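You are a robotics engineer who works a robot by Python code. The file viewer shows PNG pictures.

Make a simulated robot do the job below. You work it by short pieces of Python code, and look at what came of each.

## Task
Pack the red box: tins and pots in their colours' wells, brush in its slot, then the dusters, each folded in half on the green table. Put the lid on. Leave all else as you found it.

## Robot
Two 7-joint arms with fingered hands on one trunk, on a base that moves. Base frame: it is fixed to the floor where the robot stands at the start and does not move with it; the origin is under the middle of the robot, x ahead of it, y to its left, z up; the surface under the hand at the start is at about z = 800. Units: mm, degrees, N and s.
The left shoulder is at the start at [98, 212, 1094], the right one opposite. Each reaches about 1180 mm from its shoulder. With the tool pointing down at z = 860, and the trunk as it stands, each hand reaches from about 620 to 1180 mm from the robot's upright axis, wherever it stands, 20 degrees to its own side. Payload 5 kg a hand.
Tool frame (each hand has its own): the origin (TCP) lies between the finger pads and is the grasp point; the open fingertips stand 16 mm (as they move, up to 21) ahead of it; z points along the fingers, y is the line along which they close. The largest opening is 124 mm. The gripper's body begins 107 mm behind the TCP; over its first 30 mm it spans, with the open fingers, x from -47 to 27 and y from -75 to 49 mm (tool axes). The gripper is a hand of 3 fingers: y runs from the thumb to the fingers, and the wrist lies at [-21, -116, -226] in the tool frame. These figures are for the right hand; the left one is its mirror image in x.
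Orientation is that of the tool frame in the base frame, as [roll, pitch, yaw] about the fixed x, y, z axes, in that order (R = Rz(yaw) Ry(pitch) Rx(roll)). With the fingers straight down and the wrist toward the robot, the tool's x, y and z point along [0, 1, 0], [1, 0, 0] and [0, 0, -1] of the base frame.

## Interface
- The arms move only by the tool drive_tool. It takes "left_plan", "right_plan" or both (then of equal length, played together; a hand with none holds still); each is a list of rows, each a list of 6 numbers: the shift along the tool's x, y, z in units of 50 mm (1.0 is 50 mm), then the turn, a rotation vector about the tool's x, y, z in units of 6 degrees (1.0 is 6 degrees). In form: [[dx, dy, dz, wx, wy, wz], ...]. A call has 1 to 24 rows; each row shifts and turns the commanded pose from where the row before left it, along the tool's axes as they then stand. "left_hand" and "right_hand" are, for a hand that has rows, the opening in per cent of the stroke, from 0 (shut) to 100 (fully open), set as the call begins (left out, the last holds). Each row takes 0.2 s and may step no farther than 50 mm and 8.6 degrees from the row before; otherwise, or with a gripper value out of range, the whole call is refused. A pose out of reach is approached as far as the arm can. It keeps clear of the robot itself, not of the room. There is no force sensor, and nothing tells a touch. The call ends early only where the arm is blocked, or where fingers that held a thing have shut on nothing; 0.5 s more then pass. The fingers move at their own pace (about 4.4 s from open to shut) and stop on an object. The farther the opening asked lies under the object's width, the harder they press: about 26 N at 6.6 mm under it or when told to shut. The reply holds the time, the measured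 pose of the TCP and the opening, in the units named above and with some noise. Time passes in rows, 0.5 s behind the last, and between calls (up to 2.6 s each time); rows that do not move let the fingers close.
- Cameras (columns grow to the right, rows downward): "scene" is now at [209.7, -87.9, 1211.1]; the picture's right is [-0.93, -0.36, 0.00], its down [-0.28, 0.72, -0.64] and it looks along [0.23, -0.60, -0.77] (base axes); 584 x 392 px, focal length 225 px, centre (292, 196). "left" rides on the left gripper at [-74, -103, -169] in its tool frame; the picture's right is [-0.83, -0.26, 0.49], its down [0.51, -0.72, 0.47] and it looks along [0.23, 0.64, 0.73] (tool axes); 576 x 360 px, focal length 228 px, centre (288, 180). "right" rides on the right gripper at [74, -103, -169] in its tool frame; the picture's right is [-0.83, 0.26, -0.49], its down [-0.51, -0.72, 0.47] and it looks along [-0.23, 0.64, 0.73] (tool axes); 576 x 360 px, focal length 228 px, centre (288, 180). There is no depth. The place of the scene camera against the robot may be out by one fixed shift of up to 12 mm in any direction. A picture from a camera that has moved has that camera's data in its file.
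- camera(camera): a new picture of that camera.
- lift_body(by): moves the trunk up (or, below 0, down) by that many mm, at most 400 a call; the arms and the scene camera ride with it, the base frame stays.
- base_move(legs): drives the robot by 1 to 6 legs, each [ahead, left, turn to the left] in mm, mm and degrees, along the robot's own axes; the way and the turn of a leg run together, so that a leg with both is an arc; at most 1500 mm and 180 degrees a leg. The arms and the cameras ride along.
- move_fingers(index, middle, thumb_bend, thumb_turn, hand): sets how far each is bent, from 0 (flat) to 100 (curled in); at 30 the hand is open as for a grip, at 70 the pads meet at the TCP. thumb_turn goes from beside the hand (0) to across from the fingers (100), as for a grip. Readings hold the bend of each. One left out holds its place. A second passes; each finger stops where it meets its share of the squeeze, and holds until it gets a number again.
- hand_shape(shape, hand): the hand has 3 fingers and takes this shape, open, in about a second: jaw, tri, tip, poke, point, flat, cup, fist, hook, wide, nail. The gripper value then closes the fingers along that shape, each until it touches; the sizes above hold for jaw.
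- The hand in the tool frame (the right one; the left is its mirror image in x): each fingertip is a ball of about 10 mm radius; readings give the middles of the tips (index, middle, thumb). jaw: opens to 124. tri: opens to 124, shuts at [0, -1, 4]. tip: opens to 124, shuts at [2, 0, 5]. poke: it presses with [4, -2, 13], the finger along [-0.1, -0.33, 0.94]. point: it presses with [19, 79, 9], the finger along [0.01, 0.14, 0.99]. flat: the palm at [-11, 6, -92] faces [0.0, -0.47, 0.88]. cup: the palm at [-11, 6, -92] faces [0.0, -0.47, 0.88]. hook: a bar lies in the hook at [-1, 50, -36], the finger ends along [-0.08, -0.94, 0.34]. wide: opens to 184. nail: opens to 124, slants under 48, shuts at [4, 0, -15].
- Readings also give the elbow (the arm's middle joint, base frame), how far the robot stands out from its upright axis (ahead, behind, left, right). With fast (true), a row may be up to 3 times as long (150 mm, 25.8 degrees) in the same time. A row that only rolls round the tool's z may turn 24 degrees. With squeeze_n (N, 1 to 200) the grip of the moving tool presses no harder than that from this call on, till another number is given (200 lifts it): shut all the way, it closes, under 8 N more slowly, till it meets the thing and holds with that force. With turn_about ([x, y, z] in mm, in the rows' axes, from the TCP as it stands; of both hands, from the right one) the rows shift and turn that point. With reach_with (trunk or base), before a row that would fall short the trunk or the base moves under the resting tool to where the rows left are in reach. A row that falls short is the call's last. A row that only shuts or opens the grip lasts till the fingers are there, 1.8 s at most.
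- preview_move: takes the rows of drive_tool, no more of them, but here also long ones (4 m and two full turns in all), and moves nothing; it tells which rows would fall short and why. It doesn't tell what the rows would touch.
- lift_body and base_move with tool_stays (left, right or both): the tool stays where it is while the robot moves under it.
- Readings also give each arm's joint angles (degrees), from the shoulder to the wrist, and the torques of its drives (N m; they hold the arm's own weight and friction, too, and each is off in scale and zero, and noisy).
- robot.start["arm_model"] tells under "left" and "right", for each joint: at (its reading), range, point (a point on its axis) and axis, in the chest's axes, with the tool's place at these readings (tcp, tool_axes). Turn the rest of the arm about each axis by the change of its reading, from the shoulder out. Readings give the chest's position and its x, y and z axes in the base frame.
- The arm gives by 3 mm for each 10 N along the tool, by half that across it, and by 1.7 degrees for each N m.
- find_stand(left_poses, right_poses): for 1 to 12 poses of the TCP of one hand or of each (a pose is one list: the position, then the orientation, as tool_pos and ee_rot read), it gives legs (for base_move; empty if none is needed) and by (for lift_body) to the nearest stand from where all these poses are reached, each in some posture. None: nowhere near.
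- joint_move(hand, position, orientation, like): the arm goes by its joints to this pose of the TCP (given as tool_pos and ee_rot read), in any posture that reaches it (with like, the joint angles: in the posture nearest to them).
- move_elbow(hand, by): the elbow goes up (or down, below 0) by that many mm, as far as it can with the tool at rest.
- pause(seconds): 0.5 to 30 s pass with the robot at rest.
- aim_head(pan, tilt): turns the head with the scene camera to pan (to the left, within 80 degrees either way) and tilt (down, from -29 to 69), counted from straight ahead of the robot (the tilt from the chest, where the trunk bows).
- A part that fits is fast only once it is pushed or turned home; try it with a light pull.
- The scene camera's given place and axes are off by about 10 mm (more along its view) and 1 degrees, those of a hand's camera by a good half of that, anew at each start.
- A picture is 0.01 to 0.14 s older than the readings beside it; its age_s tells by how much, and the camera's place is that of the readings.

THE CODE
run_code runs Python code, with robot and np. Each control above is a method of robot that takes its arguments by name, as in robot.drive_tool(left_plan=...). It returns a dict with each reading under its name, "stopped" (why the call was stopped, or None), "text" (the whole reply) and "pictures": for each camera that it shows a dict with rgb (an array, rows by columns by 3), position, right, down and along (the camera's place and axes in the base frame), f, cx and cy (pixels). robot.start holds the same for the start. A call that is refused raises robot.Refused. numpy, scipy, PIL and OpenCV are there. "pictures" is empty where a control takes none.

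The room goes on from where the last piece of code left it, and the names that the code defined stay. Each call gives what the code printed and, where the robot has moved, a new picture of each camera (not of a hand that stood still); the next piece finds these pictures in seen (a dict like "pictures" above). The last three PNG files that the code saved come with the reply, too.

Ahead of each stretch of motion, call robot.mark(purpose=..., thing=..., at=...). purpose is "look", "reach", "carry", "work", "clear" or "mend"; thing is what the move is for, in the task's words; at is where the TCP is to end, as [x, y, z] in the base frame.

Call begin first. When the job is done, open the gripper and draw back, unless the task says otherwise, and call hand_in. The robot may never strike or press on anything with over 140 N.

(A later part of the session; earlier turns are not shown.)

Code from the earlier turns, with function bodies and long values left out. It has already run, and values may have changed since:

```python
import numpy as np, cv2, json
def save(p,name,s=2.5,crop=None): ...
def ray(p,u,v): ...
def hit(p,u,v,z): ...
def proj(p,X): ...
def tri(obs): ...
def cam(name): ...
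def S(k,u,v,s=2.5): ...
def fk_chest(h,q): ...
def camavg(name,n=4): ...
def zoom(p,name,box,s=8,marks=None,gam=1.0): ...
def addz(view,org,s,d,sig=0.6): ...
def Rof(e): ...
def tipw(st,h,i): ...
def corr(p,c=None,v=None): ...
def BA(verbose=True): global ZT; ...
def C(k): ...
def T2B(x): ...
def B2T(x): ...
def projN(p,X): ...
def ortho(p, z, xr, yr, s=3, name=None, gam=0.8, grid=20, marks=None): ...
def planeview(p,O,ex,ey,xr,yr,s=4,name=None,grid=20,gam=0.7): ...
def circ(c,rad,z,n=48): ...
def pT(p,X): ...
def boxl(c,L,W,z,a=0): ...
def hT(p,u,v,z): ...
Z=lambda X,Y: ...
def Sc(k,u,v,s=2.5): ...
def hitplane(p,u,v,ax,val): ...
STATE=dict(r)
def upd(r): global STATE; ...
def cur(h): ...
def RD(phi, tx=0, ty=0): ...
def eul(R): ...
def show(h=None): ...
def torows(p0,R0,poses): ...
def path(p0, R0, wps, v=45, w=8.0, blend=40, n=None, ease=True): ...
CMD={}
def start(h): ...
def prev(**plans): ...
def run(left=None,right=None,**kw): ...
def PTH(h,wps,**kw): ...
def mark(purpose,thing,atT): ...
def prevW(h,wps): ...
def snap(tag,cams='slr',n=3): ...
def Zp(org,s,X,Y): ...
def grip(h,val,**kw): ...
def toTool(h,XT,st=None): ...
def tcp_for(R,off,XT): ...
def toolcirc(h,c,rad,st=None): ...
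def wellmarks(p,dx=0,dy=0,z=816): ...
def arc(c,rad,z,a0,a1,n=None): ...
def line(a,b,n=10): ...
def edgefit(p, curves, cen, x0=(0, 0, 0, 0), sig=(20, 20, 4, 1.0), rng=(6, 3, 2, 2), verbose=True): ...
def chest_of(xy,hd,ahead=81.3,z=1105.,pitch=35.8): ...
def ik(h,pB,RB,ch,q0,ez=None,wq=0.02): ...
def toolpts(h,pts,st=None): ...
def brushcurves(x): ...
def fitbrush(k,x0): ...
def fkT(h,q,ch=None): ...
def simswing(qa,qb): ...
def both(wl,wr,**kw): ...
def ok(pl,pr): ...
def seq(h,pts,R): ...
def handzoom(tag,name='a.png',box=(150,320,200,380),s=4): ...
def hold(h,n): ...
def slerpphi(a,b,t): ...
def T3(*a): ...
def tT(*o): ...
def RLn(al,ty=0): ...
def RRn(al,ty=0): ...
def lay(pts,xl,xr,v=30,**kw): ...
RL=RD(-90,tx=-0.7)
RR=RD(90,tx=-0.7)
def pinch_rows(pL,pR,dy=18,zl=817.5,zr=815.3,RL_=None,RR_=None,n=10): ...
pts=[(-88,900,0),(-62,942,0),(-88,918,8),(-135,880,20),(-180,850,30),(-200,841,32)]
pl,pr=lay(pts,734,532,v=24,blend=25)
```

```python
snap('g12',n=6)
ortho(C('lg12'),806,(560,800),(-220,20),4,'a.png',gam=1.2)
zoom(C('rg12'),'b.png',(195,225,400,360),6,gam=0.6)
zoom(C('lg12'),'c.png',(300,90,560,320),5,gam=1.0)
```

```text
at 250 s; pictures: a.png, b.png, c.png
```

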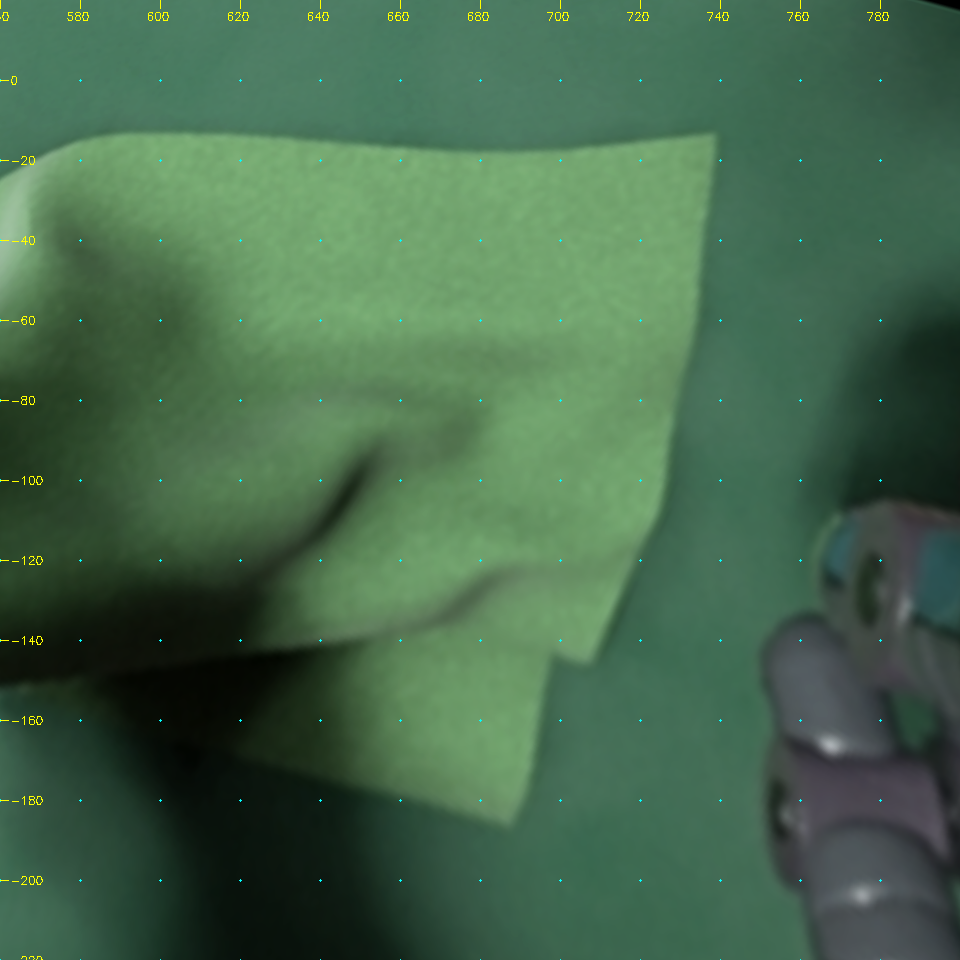

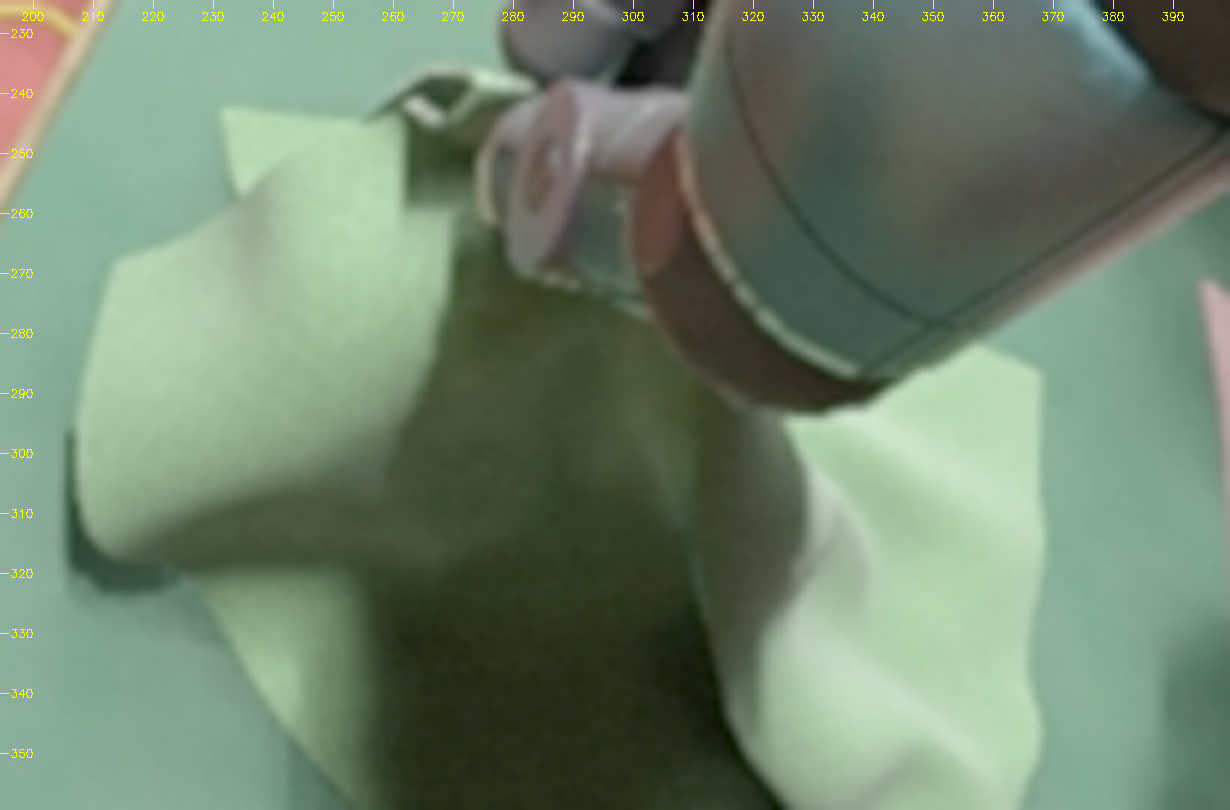

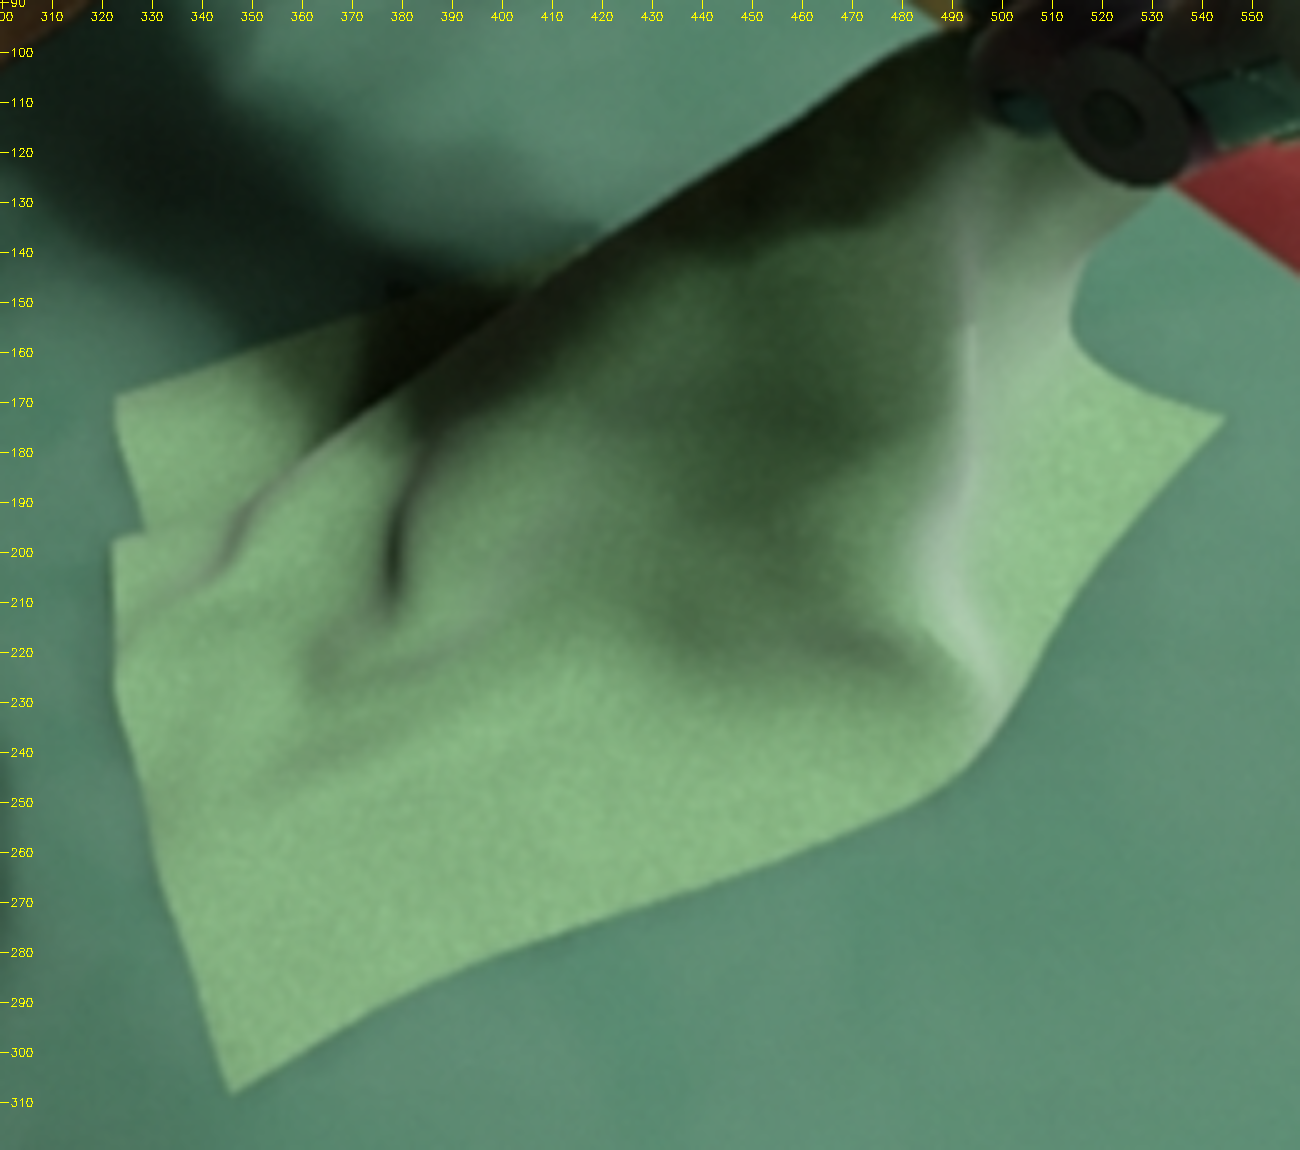

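```python
CMD.clear()
R1=RD(-103,tx=20); off=np.array([3.5,30,5.2])
t0=tcp_for(R1,off,[670,-164,813.3]); print(t0)
wl=[(t0+[6,-6,45],R1),(t0+[0,0,18],R1),(t0,R1)]
pl=PTH('left',wl,v=20,blend=12); print(len(pl))
pr=PTH('right',[([531,-95,905],RRn(3))],n=len(pl))
if ok(pl,pr):
    mark('mend','green duster',t0)
    r=run(left=pl,right=pr,left_hand=35)
    show(); print(STATE['left_fingertips'],STATE['right_fingertips'])
    snap('g13'); handzoom('g13','a.png',box=(60,360,200,576),s=2)
```

```text
[ 672.5 -137.5  828.4]
9
left T [ 672.4 -136.7  829.7] phi -102.9 z [0.079, 0.331, -0.94] w 40.3 q [110.7, 35.5, -71.6, 104.6, 86.2, -86.0, -21.0] elbowT [601.1 313.2 995. ]
right T [530.9 -94.  905.5] phi 89.9 z [0.004, 0.056, -0.998] w 0.9 q [120.8, 40.2, -79.8, 121.3, 107.8, -61.5, -27.8] elbowT [ 336.4 -605.1 1062.9]
t 252.1 stopped None chest [73.4, -35.6, 1103.0]
[[-8.3, 29.6, 4.5], [16.1, 30.9, 5.2], [0.1, -32.0, 3.9]] [[4.5, 0.6, 3.6], [-15.3, -2.9, 2.7], [-1.4, -19.0, 2.4]]
at 253 s; pictures: scene, right, left, a.png
```

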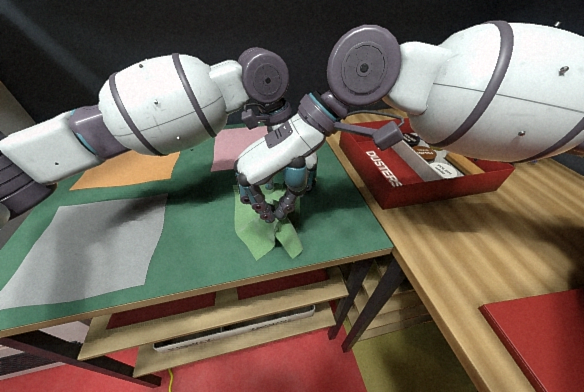

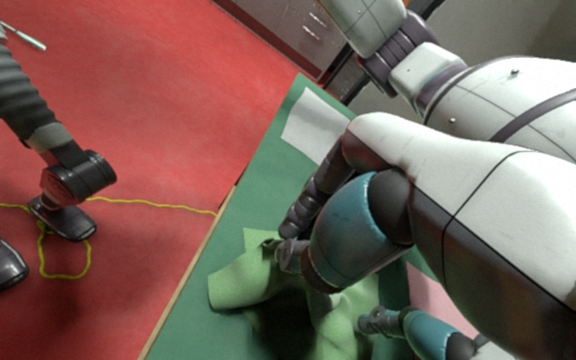

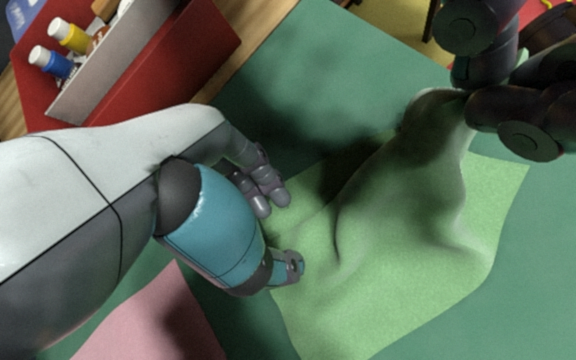

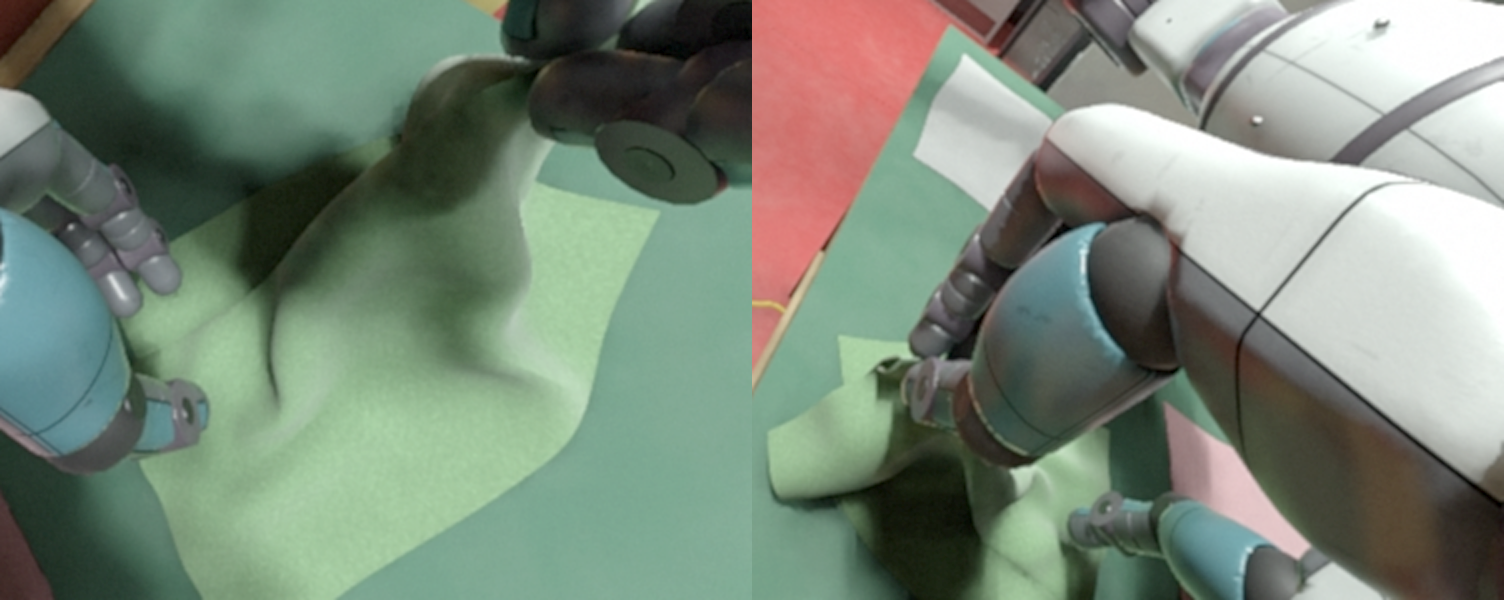

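```python
e=np.array([0.0,0.05,0.15,0.28,0.43,0.58,0.73,0.86,0.95,1.0])
pl=[];pr=[]
for t in e:
    R_=RD(-103+13*t,tx=20); pl.append((T2B(tcp_for(R_,off,[670+54*t,-164-76*t,811.8])),R_))
    pr.append((T2B([531,-95-22*t,905-42*min(1,1.3*t)]),RRn(3-3*t)))
mark('mend','green duster',B2T(pl[-1][0]))
r=run(left=pl,right=pr)
show(); print(STATE['left_fingertips'],STATE['right_fingertips'])
snap('g14'); handzoom('g14','a.png',box=(60,360,200,576),s=2)
ortho(C('sg14'),803,(470,820),(-280,40),2.5,'b.png')
```

```text
left T [ 719.1 -212.1  829.7] phi -90.4 z [0.0, 0.339, -0.941] w 42.9 q [112.7, 26.4, -72.8, 92.1, 82.1, -84.6, -12.0] elbowT [618.1 238.1 999.9]
right T [ 530.1 -116.1  863.5] phi 89.9 z [0.0, 0.0, -1.0] w 0.9 q [119.1, 41.6, -82.6, 121.4, 104.6, -62.1, -29.7] elbowT [ 326.3 -612.  1051. ]
t 255.0 stopped None chest [72.9, -35.1, 1103.2]
[[-7.7, 30.1, 5.1], [16.2, 32.2, 5.0], [-0.2, -33.3, 4.4]] [[5.4, 0.5, 3.6], [-15.3, -2.9, 2.7], [-1.4, -19.0, 2.4]]
at 255 s; pictures: scene, right, left, a.png, b.png
```

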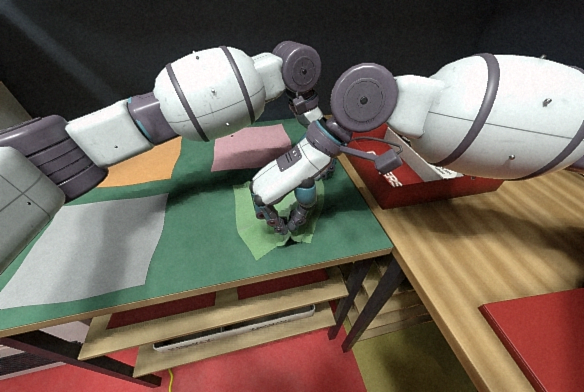

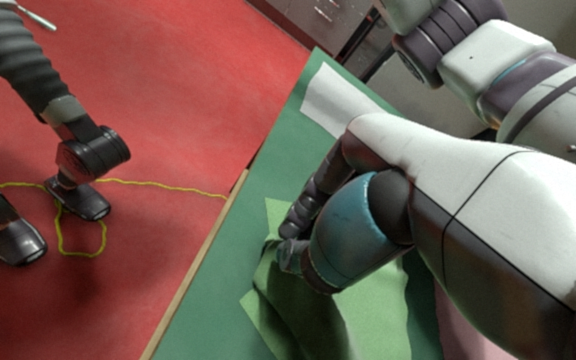

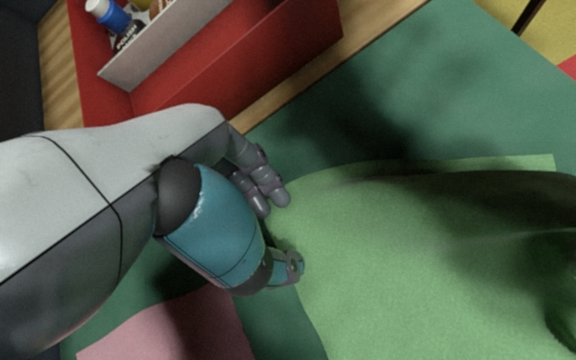

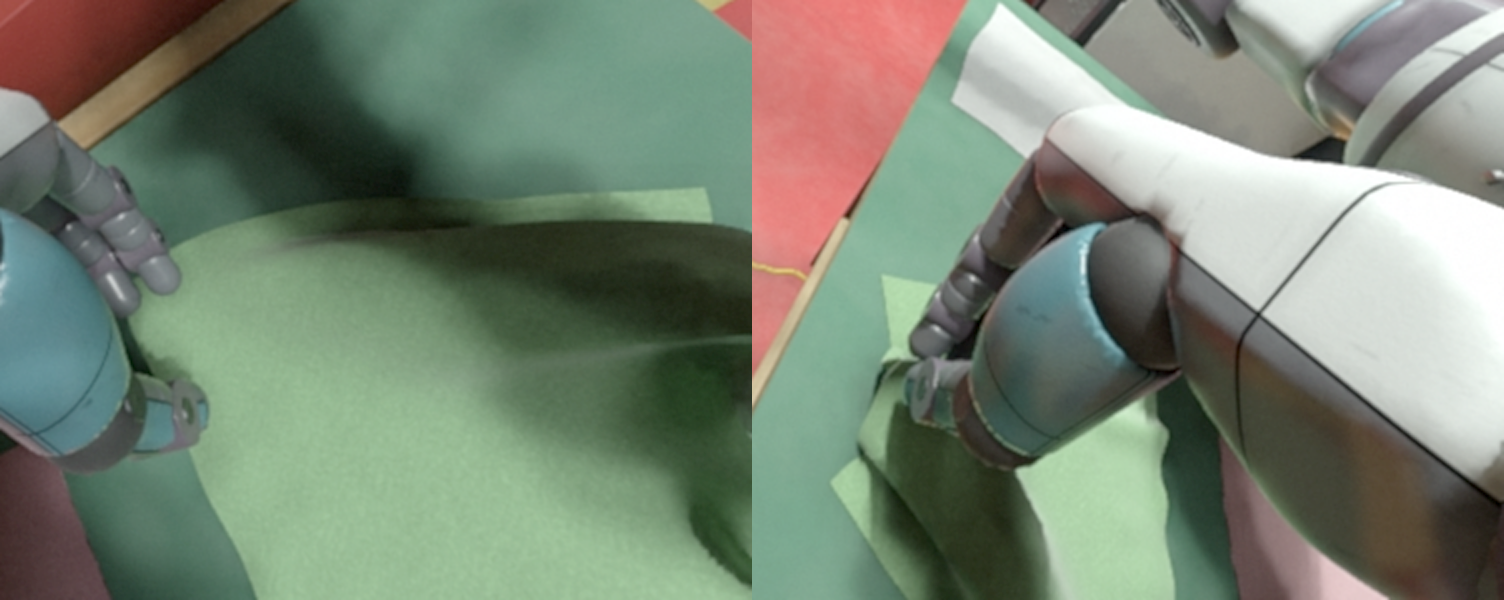

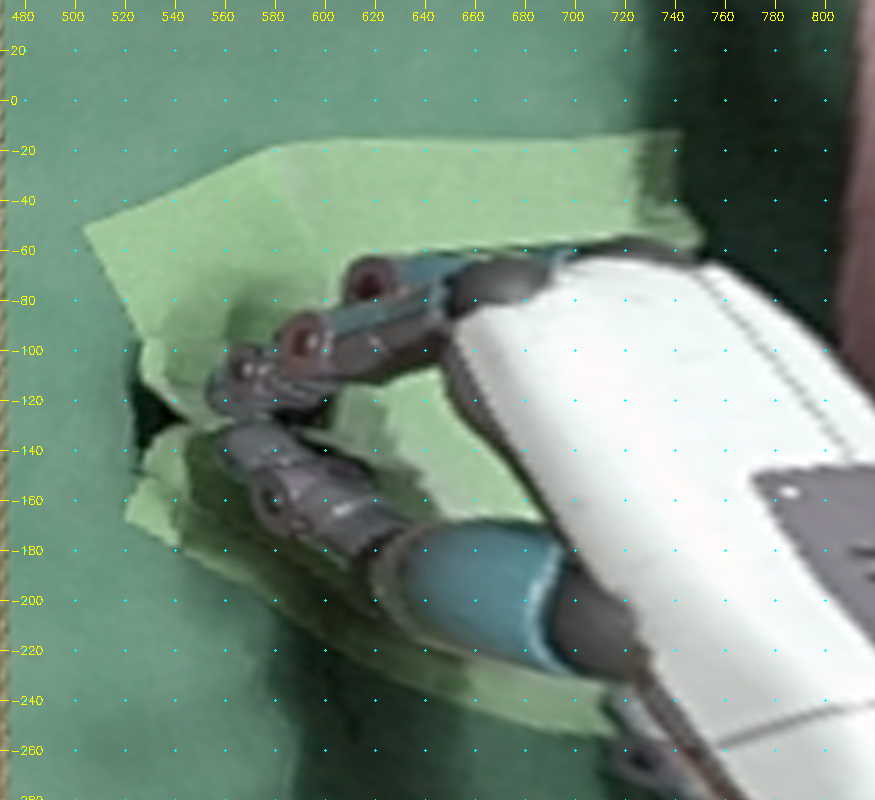

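```python
pL=[702,-144]
pl=PTH('left',[([718,-210,846],RD(-90,tx=17)),([704,-150,850],RD(-90,tx=2)),([*pL,835],RL),([*pL,817.7],RL)],v=22,blend=12)
print(len(pl))
mark('mend','green duster',[*pL,817.7])
r=run(left=pl,left_hand=45); show('left'); print(STATE['left_fingertips'])
snap('g15',cams='l'); ortho(C('lg15'),805,(560,800),(-270,-30),3,'b.png')
L,_=pinch_rows(pL,pL,dy=23,zl=817.7,n=11)
r=run(left=L,left_hand=0,squeeze_n=20)
show(); print(STATE['left_fingertips'],STATE['right_fingertips'])
snap('g16'); handzoom('g16','a.png',box=(60,360,200,576),s=2)
```

```text
7
left T [ 701.7 -143.3  820.3] phi -90.1 z [-0.0, -0.012, -1.0] w 56.0 q [101.0, 42.9, -63.3, 106.4, 86.2, -67.4, -18.1] elbowT [564.1 377.6 950. ]
t 256.9 stopped None chest [72.8, -35.5, 1103.8]
[[-7.8, 37.4, 4.8], [14.8, 37.0, 5.0], [-0.6, -38.5, 4.4]]
left T [ 701.5 -119.9  821.5] phi -90.1 z [-0.0, -0.012, -1.0] w 3.2 q [100.2, 45.5, -62.2, 107.7, 87.5, -67.6, -19.4] elbowT [554.1 397.1 952. ]
right T [ 530.6 -116.2  863.3] phi 89.9 z [0.0, 0.002, -1.0] w 0.9 q [119.0, 41.6, -82.6, 121.4, 104.6, -62.0, -29.7] elbowT [ 326.3 -612.  1051. ]
t 260.4 stopped None chest [73.5, -35.8, 1104.0]
[[-9.8, 14.3, 3.5], [14.8, 5.1, 4.9], [-1.9, -7.5, 1.3]] [[5.4, 0.5, 3.6], [-15.3, -2.9, 2.7], [-1.4, -19.0, 2.4]]
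at 261 s; pictures: scene, left, b.png, a.png
```

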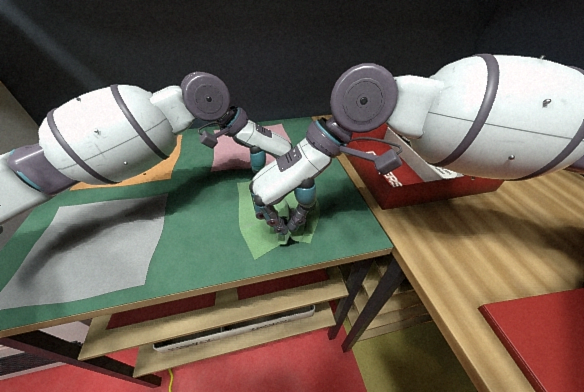

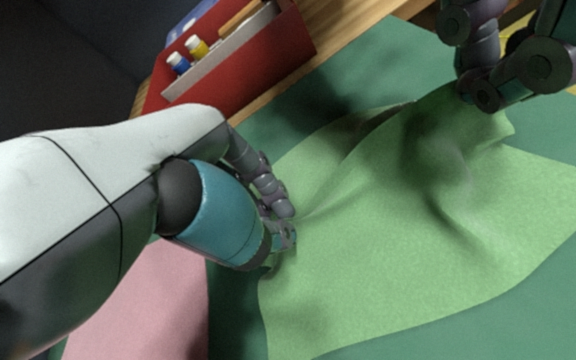

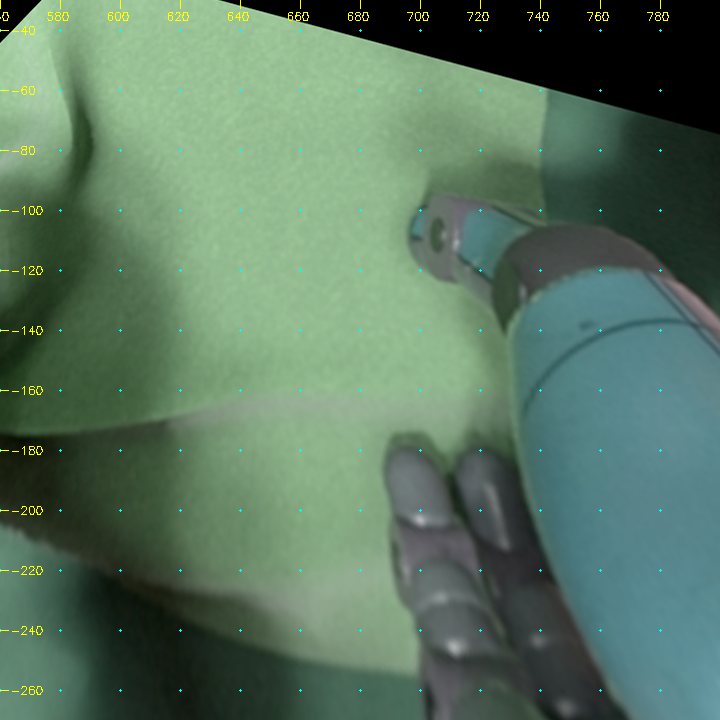

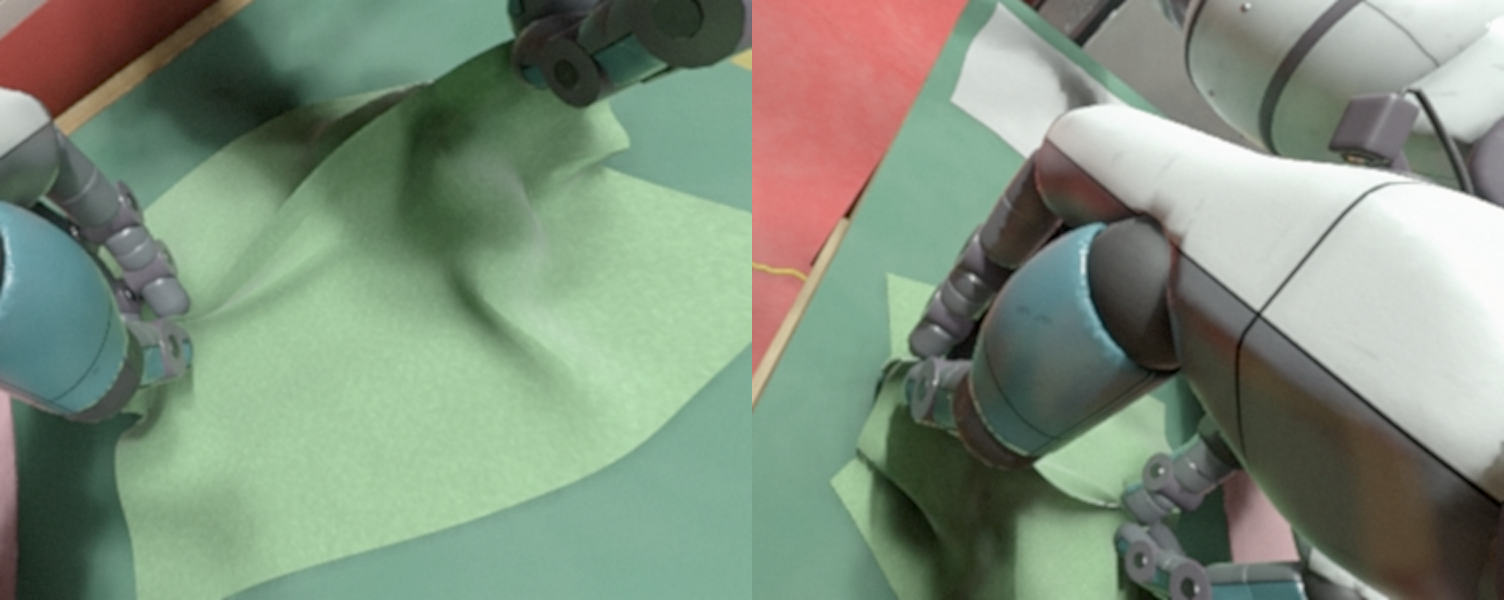

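```python
snap('g16',n=6)
zoom(C('lg16'),'a.png',(240,170,360,290),8,gam=0.8)
zoom(C('rg16'),'b.png',(340,260,450,360),9,gam=0.6)
ortho(C('lg16'),805,(560,800),(-270,0),3,'c.png')
```

```text
at 261 s; pictures: a.png, b.png, c.png
```

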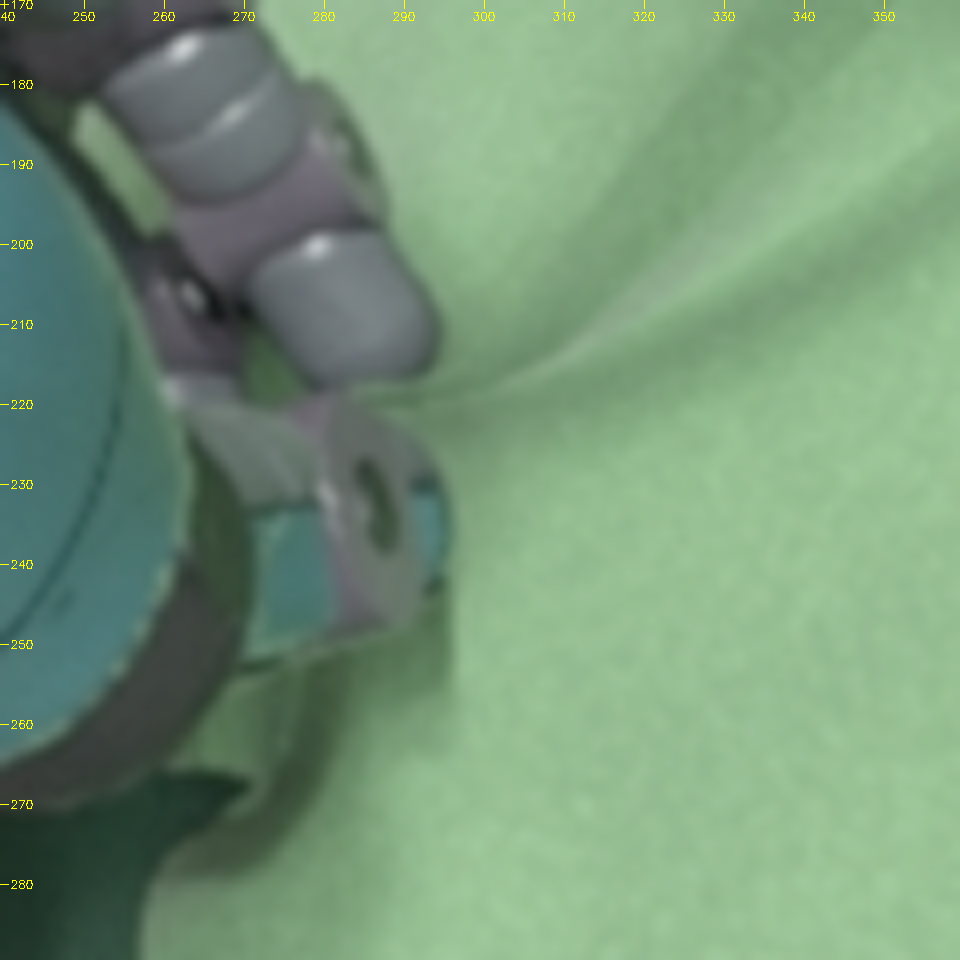

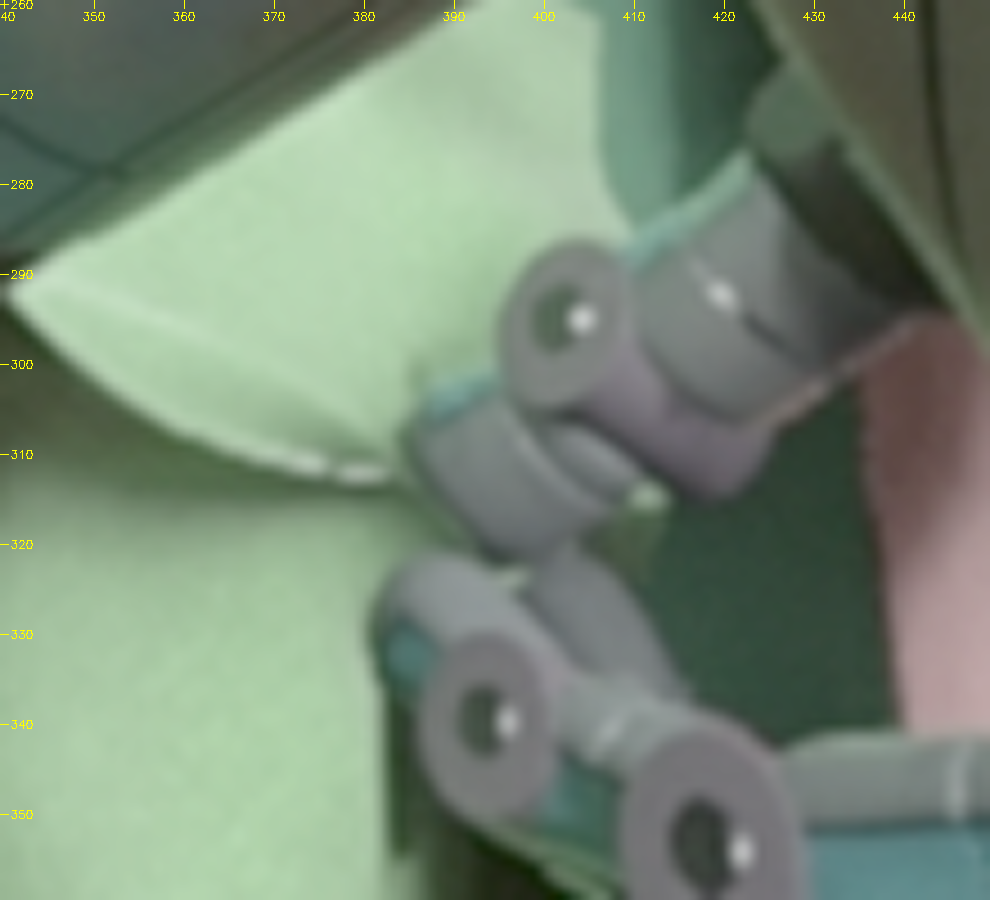

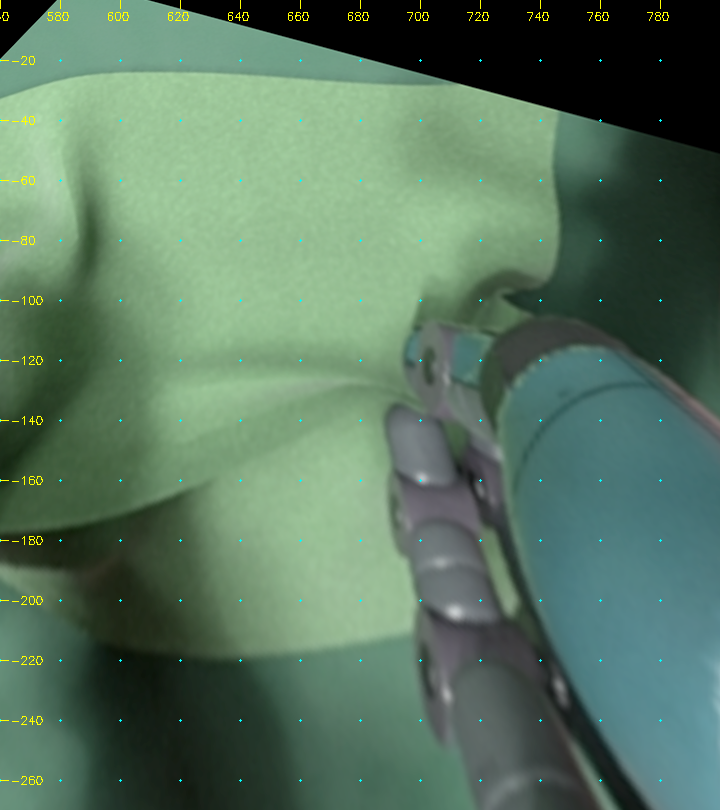

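```python
l_,r_=C('lg16'),C('rg16')
tips=toolpts('left',STATE['left_fingertips'])
print([B2T(t) for t in tips])
print('L',[projN(l_,t) for t in tips]); print('R',[projN(r_,t) for t in tips])
lc=np.array([(283,219),(290,219),(300,219),(310,213.5),(320,206),(330,197),(340,186)],float)
lc=np.array([np.interp(np.linspace(0,len(lc)-1,80),range(len(lc)),lc[:,k]) for k in range(2)]).T
for uv in [(396,323),(392,320),(388,316),(383,312),(375,311),(365,308),(355,302)]:
    best=min((tri([(l_,*a),(r_,*uv)])+(a,) for a in lc),key=lambda x:sum(x[1]))
    print(uv,B2T(best[0]),best[1],best[2])
```

```text
[array([ 691.7, -134.2,  818.2]), array([ 716.3, -125. ,  816.7]), array([ 699.6, -112.4,  820.1])]
L [array([286.4, 211. ]), array([267.6, 232.4]), array([284.2, 235.1])]
R [array([385.6, 322.5]), array([399.5, 321.4]), array([391.4, 304.5])]
(396, 323) [ 699.3 -129.7  821.4] [4.3, 4.2] [283. 219.]
(392, 320) [ 697.8 -128.6  819.9] [1.8, 1.7] [283. 219.]
(388, 316) [ 694.7 -126.5  819.2] [0.1, 0.1] [285.1 219. ]
(383, 312) [ 689.  -124.2  817.2] [0.2, 0.1] [292.2 219. ]
(375, 311) [ 683.1 -124.5  810.4] [0.1, 0.1] [301.3 218.3]
(365, 308) [ 669.5 -126.1  808.7] [0.1, 0.1] [314.2 210.4]
(355, 302) [ 648.7 -127.3  814.5] [0.0, 0.0] [331.6 195.2]
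at 261 s; pictures: none, as the robot has not moved
```

```python
for z in (810,815,820,825,830,835): print(z,hT(r_,411.5,314.5,z),hT(r_,411,323,z))
zoom(r_,'b.png',(370,280,440,350),14,gam=0.45,marks=[projN(r_,t) for t in tips])
zoom(C('sg16'),'a.png',(240,160,320,250),10,gam=0.6)
```

```text
810 [ 747.4 -106.7  810. ] [ 745.1 -117.3  810. ]
815 [ 740.8 -109.2  815. ] [ 738.5 -119.5  815. ]
820 [ 734.2 -111.6  820. ] [ 732.  -121.7  820. ]
825 [ 727.6 -114.1  825. ] [ 725.4 -123.9  825. ]
830 [ 721.  -116.5  830. ] [ 718.9 -126.2  830. ]
835 [ 714.4 -119.   835. ] [ 712.3 -128.4  835. ]
at 261 s; pictures: b.png, a.png
```

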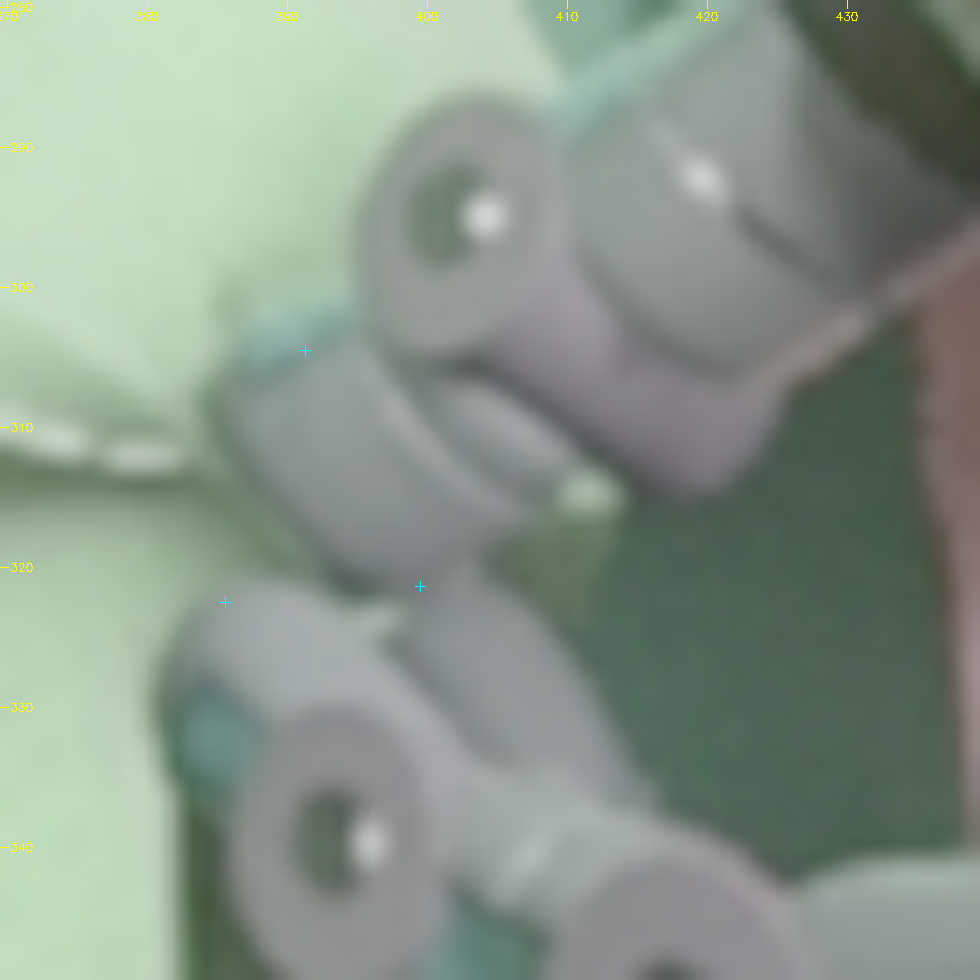

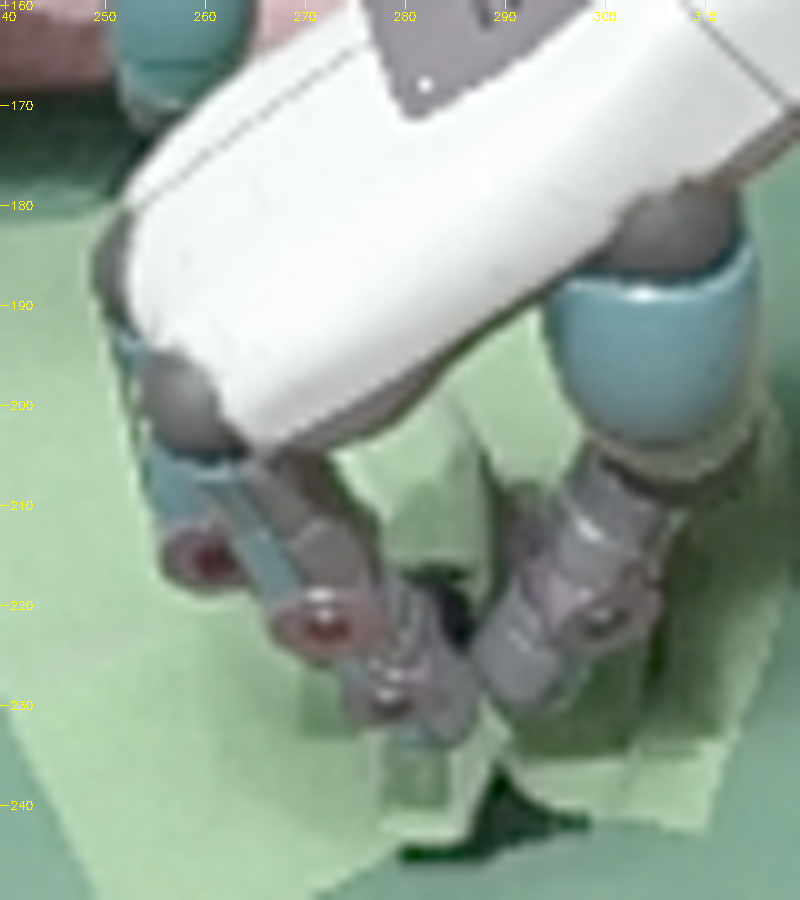

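```python
for uv in [(396,323),(392,320),(388,316),(383,312),(375,311),(365,308),(355,302)]:
    uv=(uv[0]-2.5,uv[1]-7)
    best=min((tri([(l_,*a),(r_,*uv)])+(a,) for a in lc),key=lambda x:sum(x[1]))
    print(uv,B2T(best[0]),best[1],best[2])
for z in (810,815,820,825,830,835): print(z,hT(r_,409,307.5,z))
```

```text
(393.5, 316) [ 695.8 -125.5  824.3] [1.5, 1.4] [283. 219.]
(389.5, 313) [ 692.9 -124.   822.8] [0.1, 0.1] [285.7 219. ]
(385.5, 309) [ 687.9 -121.6  821.9] [0.2, 0.2] [291.4 219. ]
(380.5, 305) [ 682.1 -119.1  819.9] [0.1, 0.1] [299. 219.]
(372.5, 304) [ 673.4 -120.8  816.2] [0.1, 0.1] [308.9 214.1]
(362.5, 301) [ 657.8 -123.2  816.6] [0.1, 0.1] [323.3 203. ]
(352.5, 295) [ 637.7 -125.2  823. ] [0.7, 0.6] [340. 186.]
810 [743.7 -99.6 810. ]
815 [ 737.1 -102.2  815. ]
820 [ 730.6 -104.8  820. ]
825 [ 724.1 -107.4  825. ]
830 [ 717.6 -110.   830. ]
835 [ 711.1 -112.7  835. ]
at 261 s; pictures: none, as the robot has not moved
```

```python
wl=[([703,-119,840],RL),([709,-112,868],RL),([715,-92,905],RL),([716,-72,938],RL)]
wr=[([531,-116,865],RR),([531,-110,872],RR),([531,-88,905],RR),([531,-68,938],RR)]
pl=PTH('left',wl,v=14,blend=10); print(len(pl))
# right follows the left's height once level
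pr=[]
for p,_ in pl:
    q=B2T(p); z=max(863,q[2]-0.5); y=np.interp(z,[863,905,938],[-116,-88,-68])
    pr.append((T2B([531,y,z]),RR))
mark('work','green duster',[716,-72,938])
r=run(left=pl,right=pr)
show(); print(STATE['left_fingertips'],STATE['right_fingertips'])
snap('g17'); handzoom('g17','a.png',box=(60,360,180,576),s=2)
zoom(C('sg17'),'b.png',(200,130,400,290),5,gam=0.8)
```

```text
11
left T [714.8 -71.  938. ] phi -90.1 z [-0.0, -0.012, -1.0] w 2.9 q [108.1, 49.2, -57.8, 107.3, 97.1, -75.4, -20.2] elbowT [ 555.6  421.8 1008. ]
right T [531.2 -67.8 937.4] phi 89.9 z [0.004, 0.01, -1.0] w 0.9 q [124.6, 35.8, -79.3, 120.4, 107.7, -63.9, -22.6] elbowT [ 365.5 -581.2 1089.1]
t 263.9 stopped None chest [73.6, -35.8, 1103.7]
[[-9.8, 14.3, 3.5], [14.8, 5.1, 4.9], [-1.9, -7.5, 1.3]] [[5.4, 0.5, 3.6], [-15.3, -2.9, 2.7], [-1.7, -18.7, 1.7]]
at 265 s; pictures: scene, right, left, a.png, b.png
```

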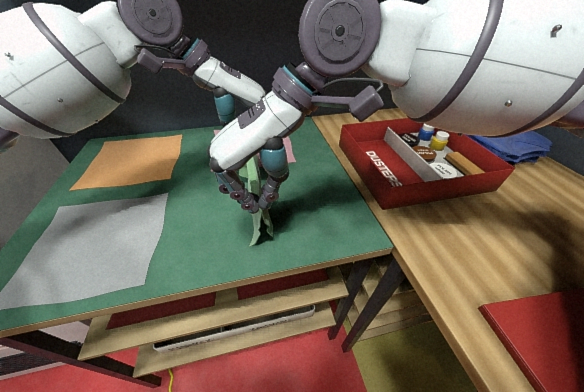

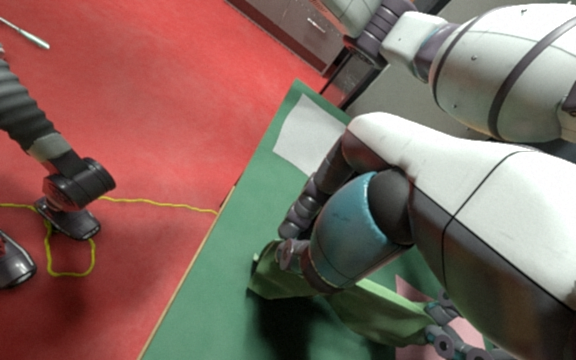

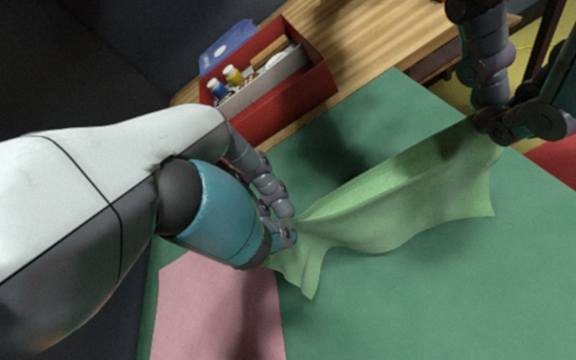

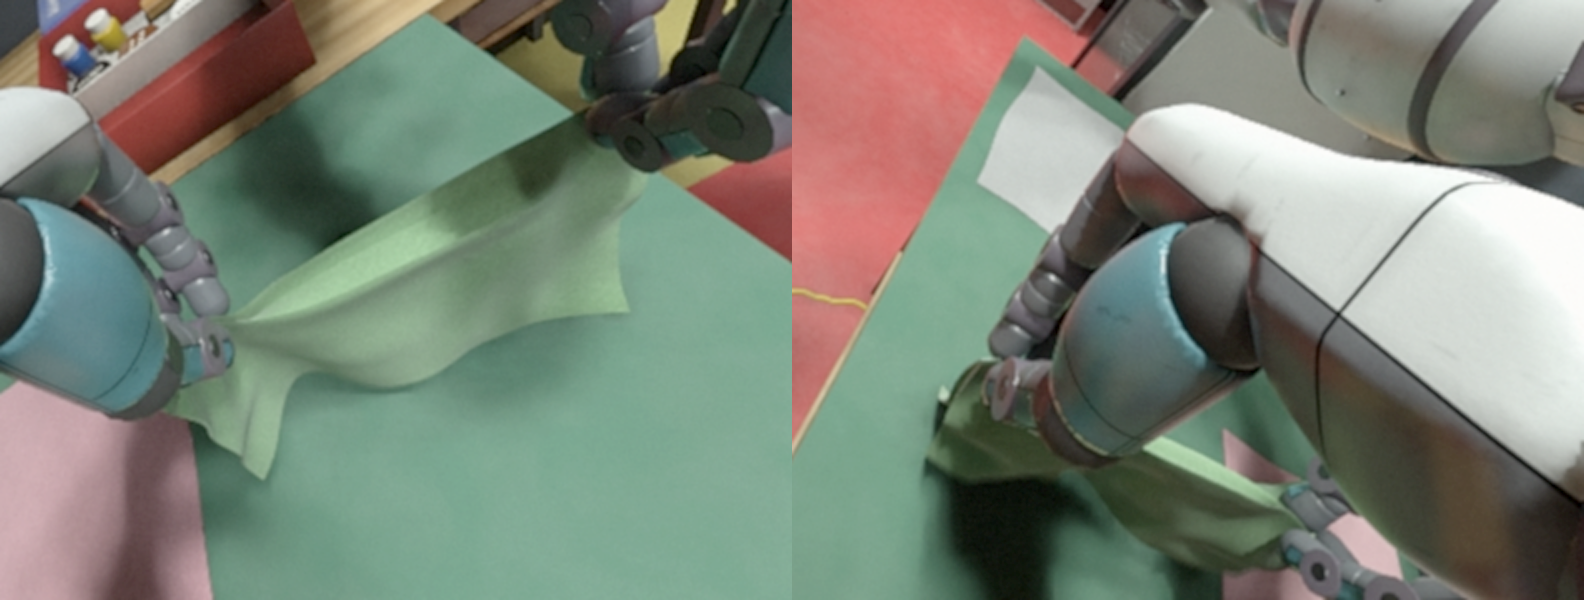

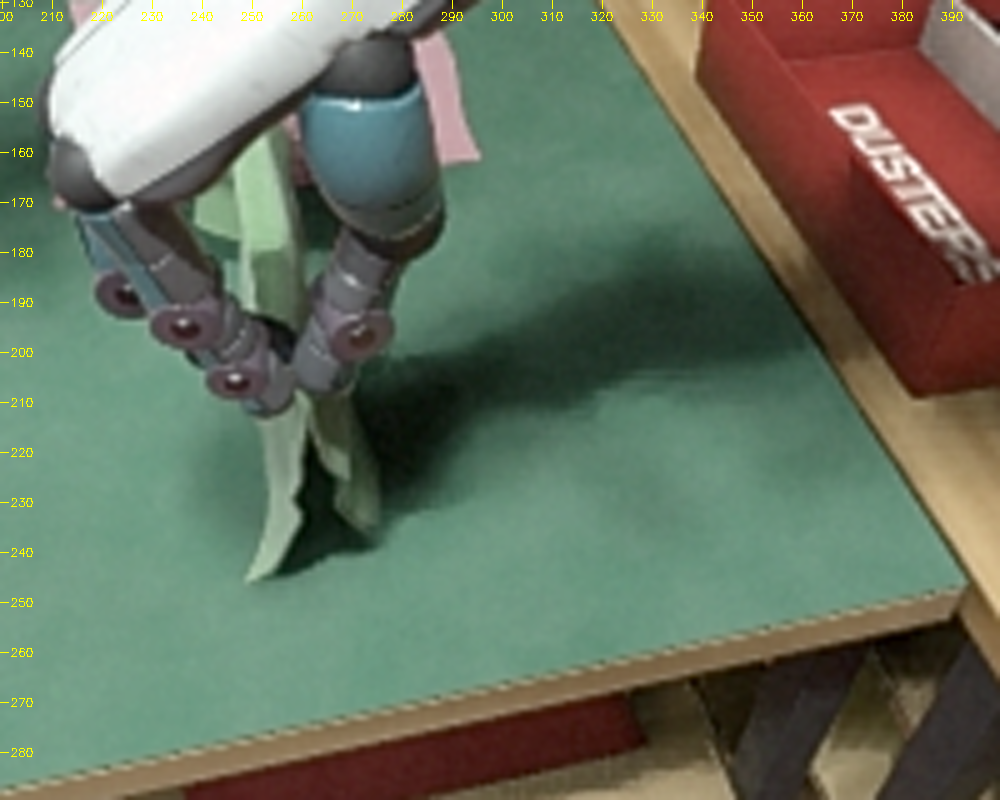

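```python
snap('g17',n=5)
s_,l_,r_=C('sg17'),C('lg17'),C('rg17')
print('front near',tT((s_,273,238),(r_,247.5,289)))
print('back near',tT((s_,249,246),(l_,494,216)))
print('back far',tT((s_,237.5,175),(l_,312,299)))
zoom(r_,'a.png',(235,225,460,360),6,gam=0.5)
zoom(l_,'b.png',(250,100,520,310),5,gam=0.8)
```

```text
front near (array([550.2, -91.4, 802.6]), [0.9, 1.7])
back near (array([538.2, -40.5, 804.2]), [0.2, 0.4])
back far (array([748.3, -32.6, 829.7]), [0.7, 1.8])
at 268 s; pictures: a.png, b.png
```

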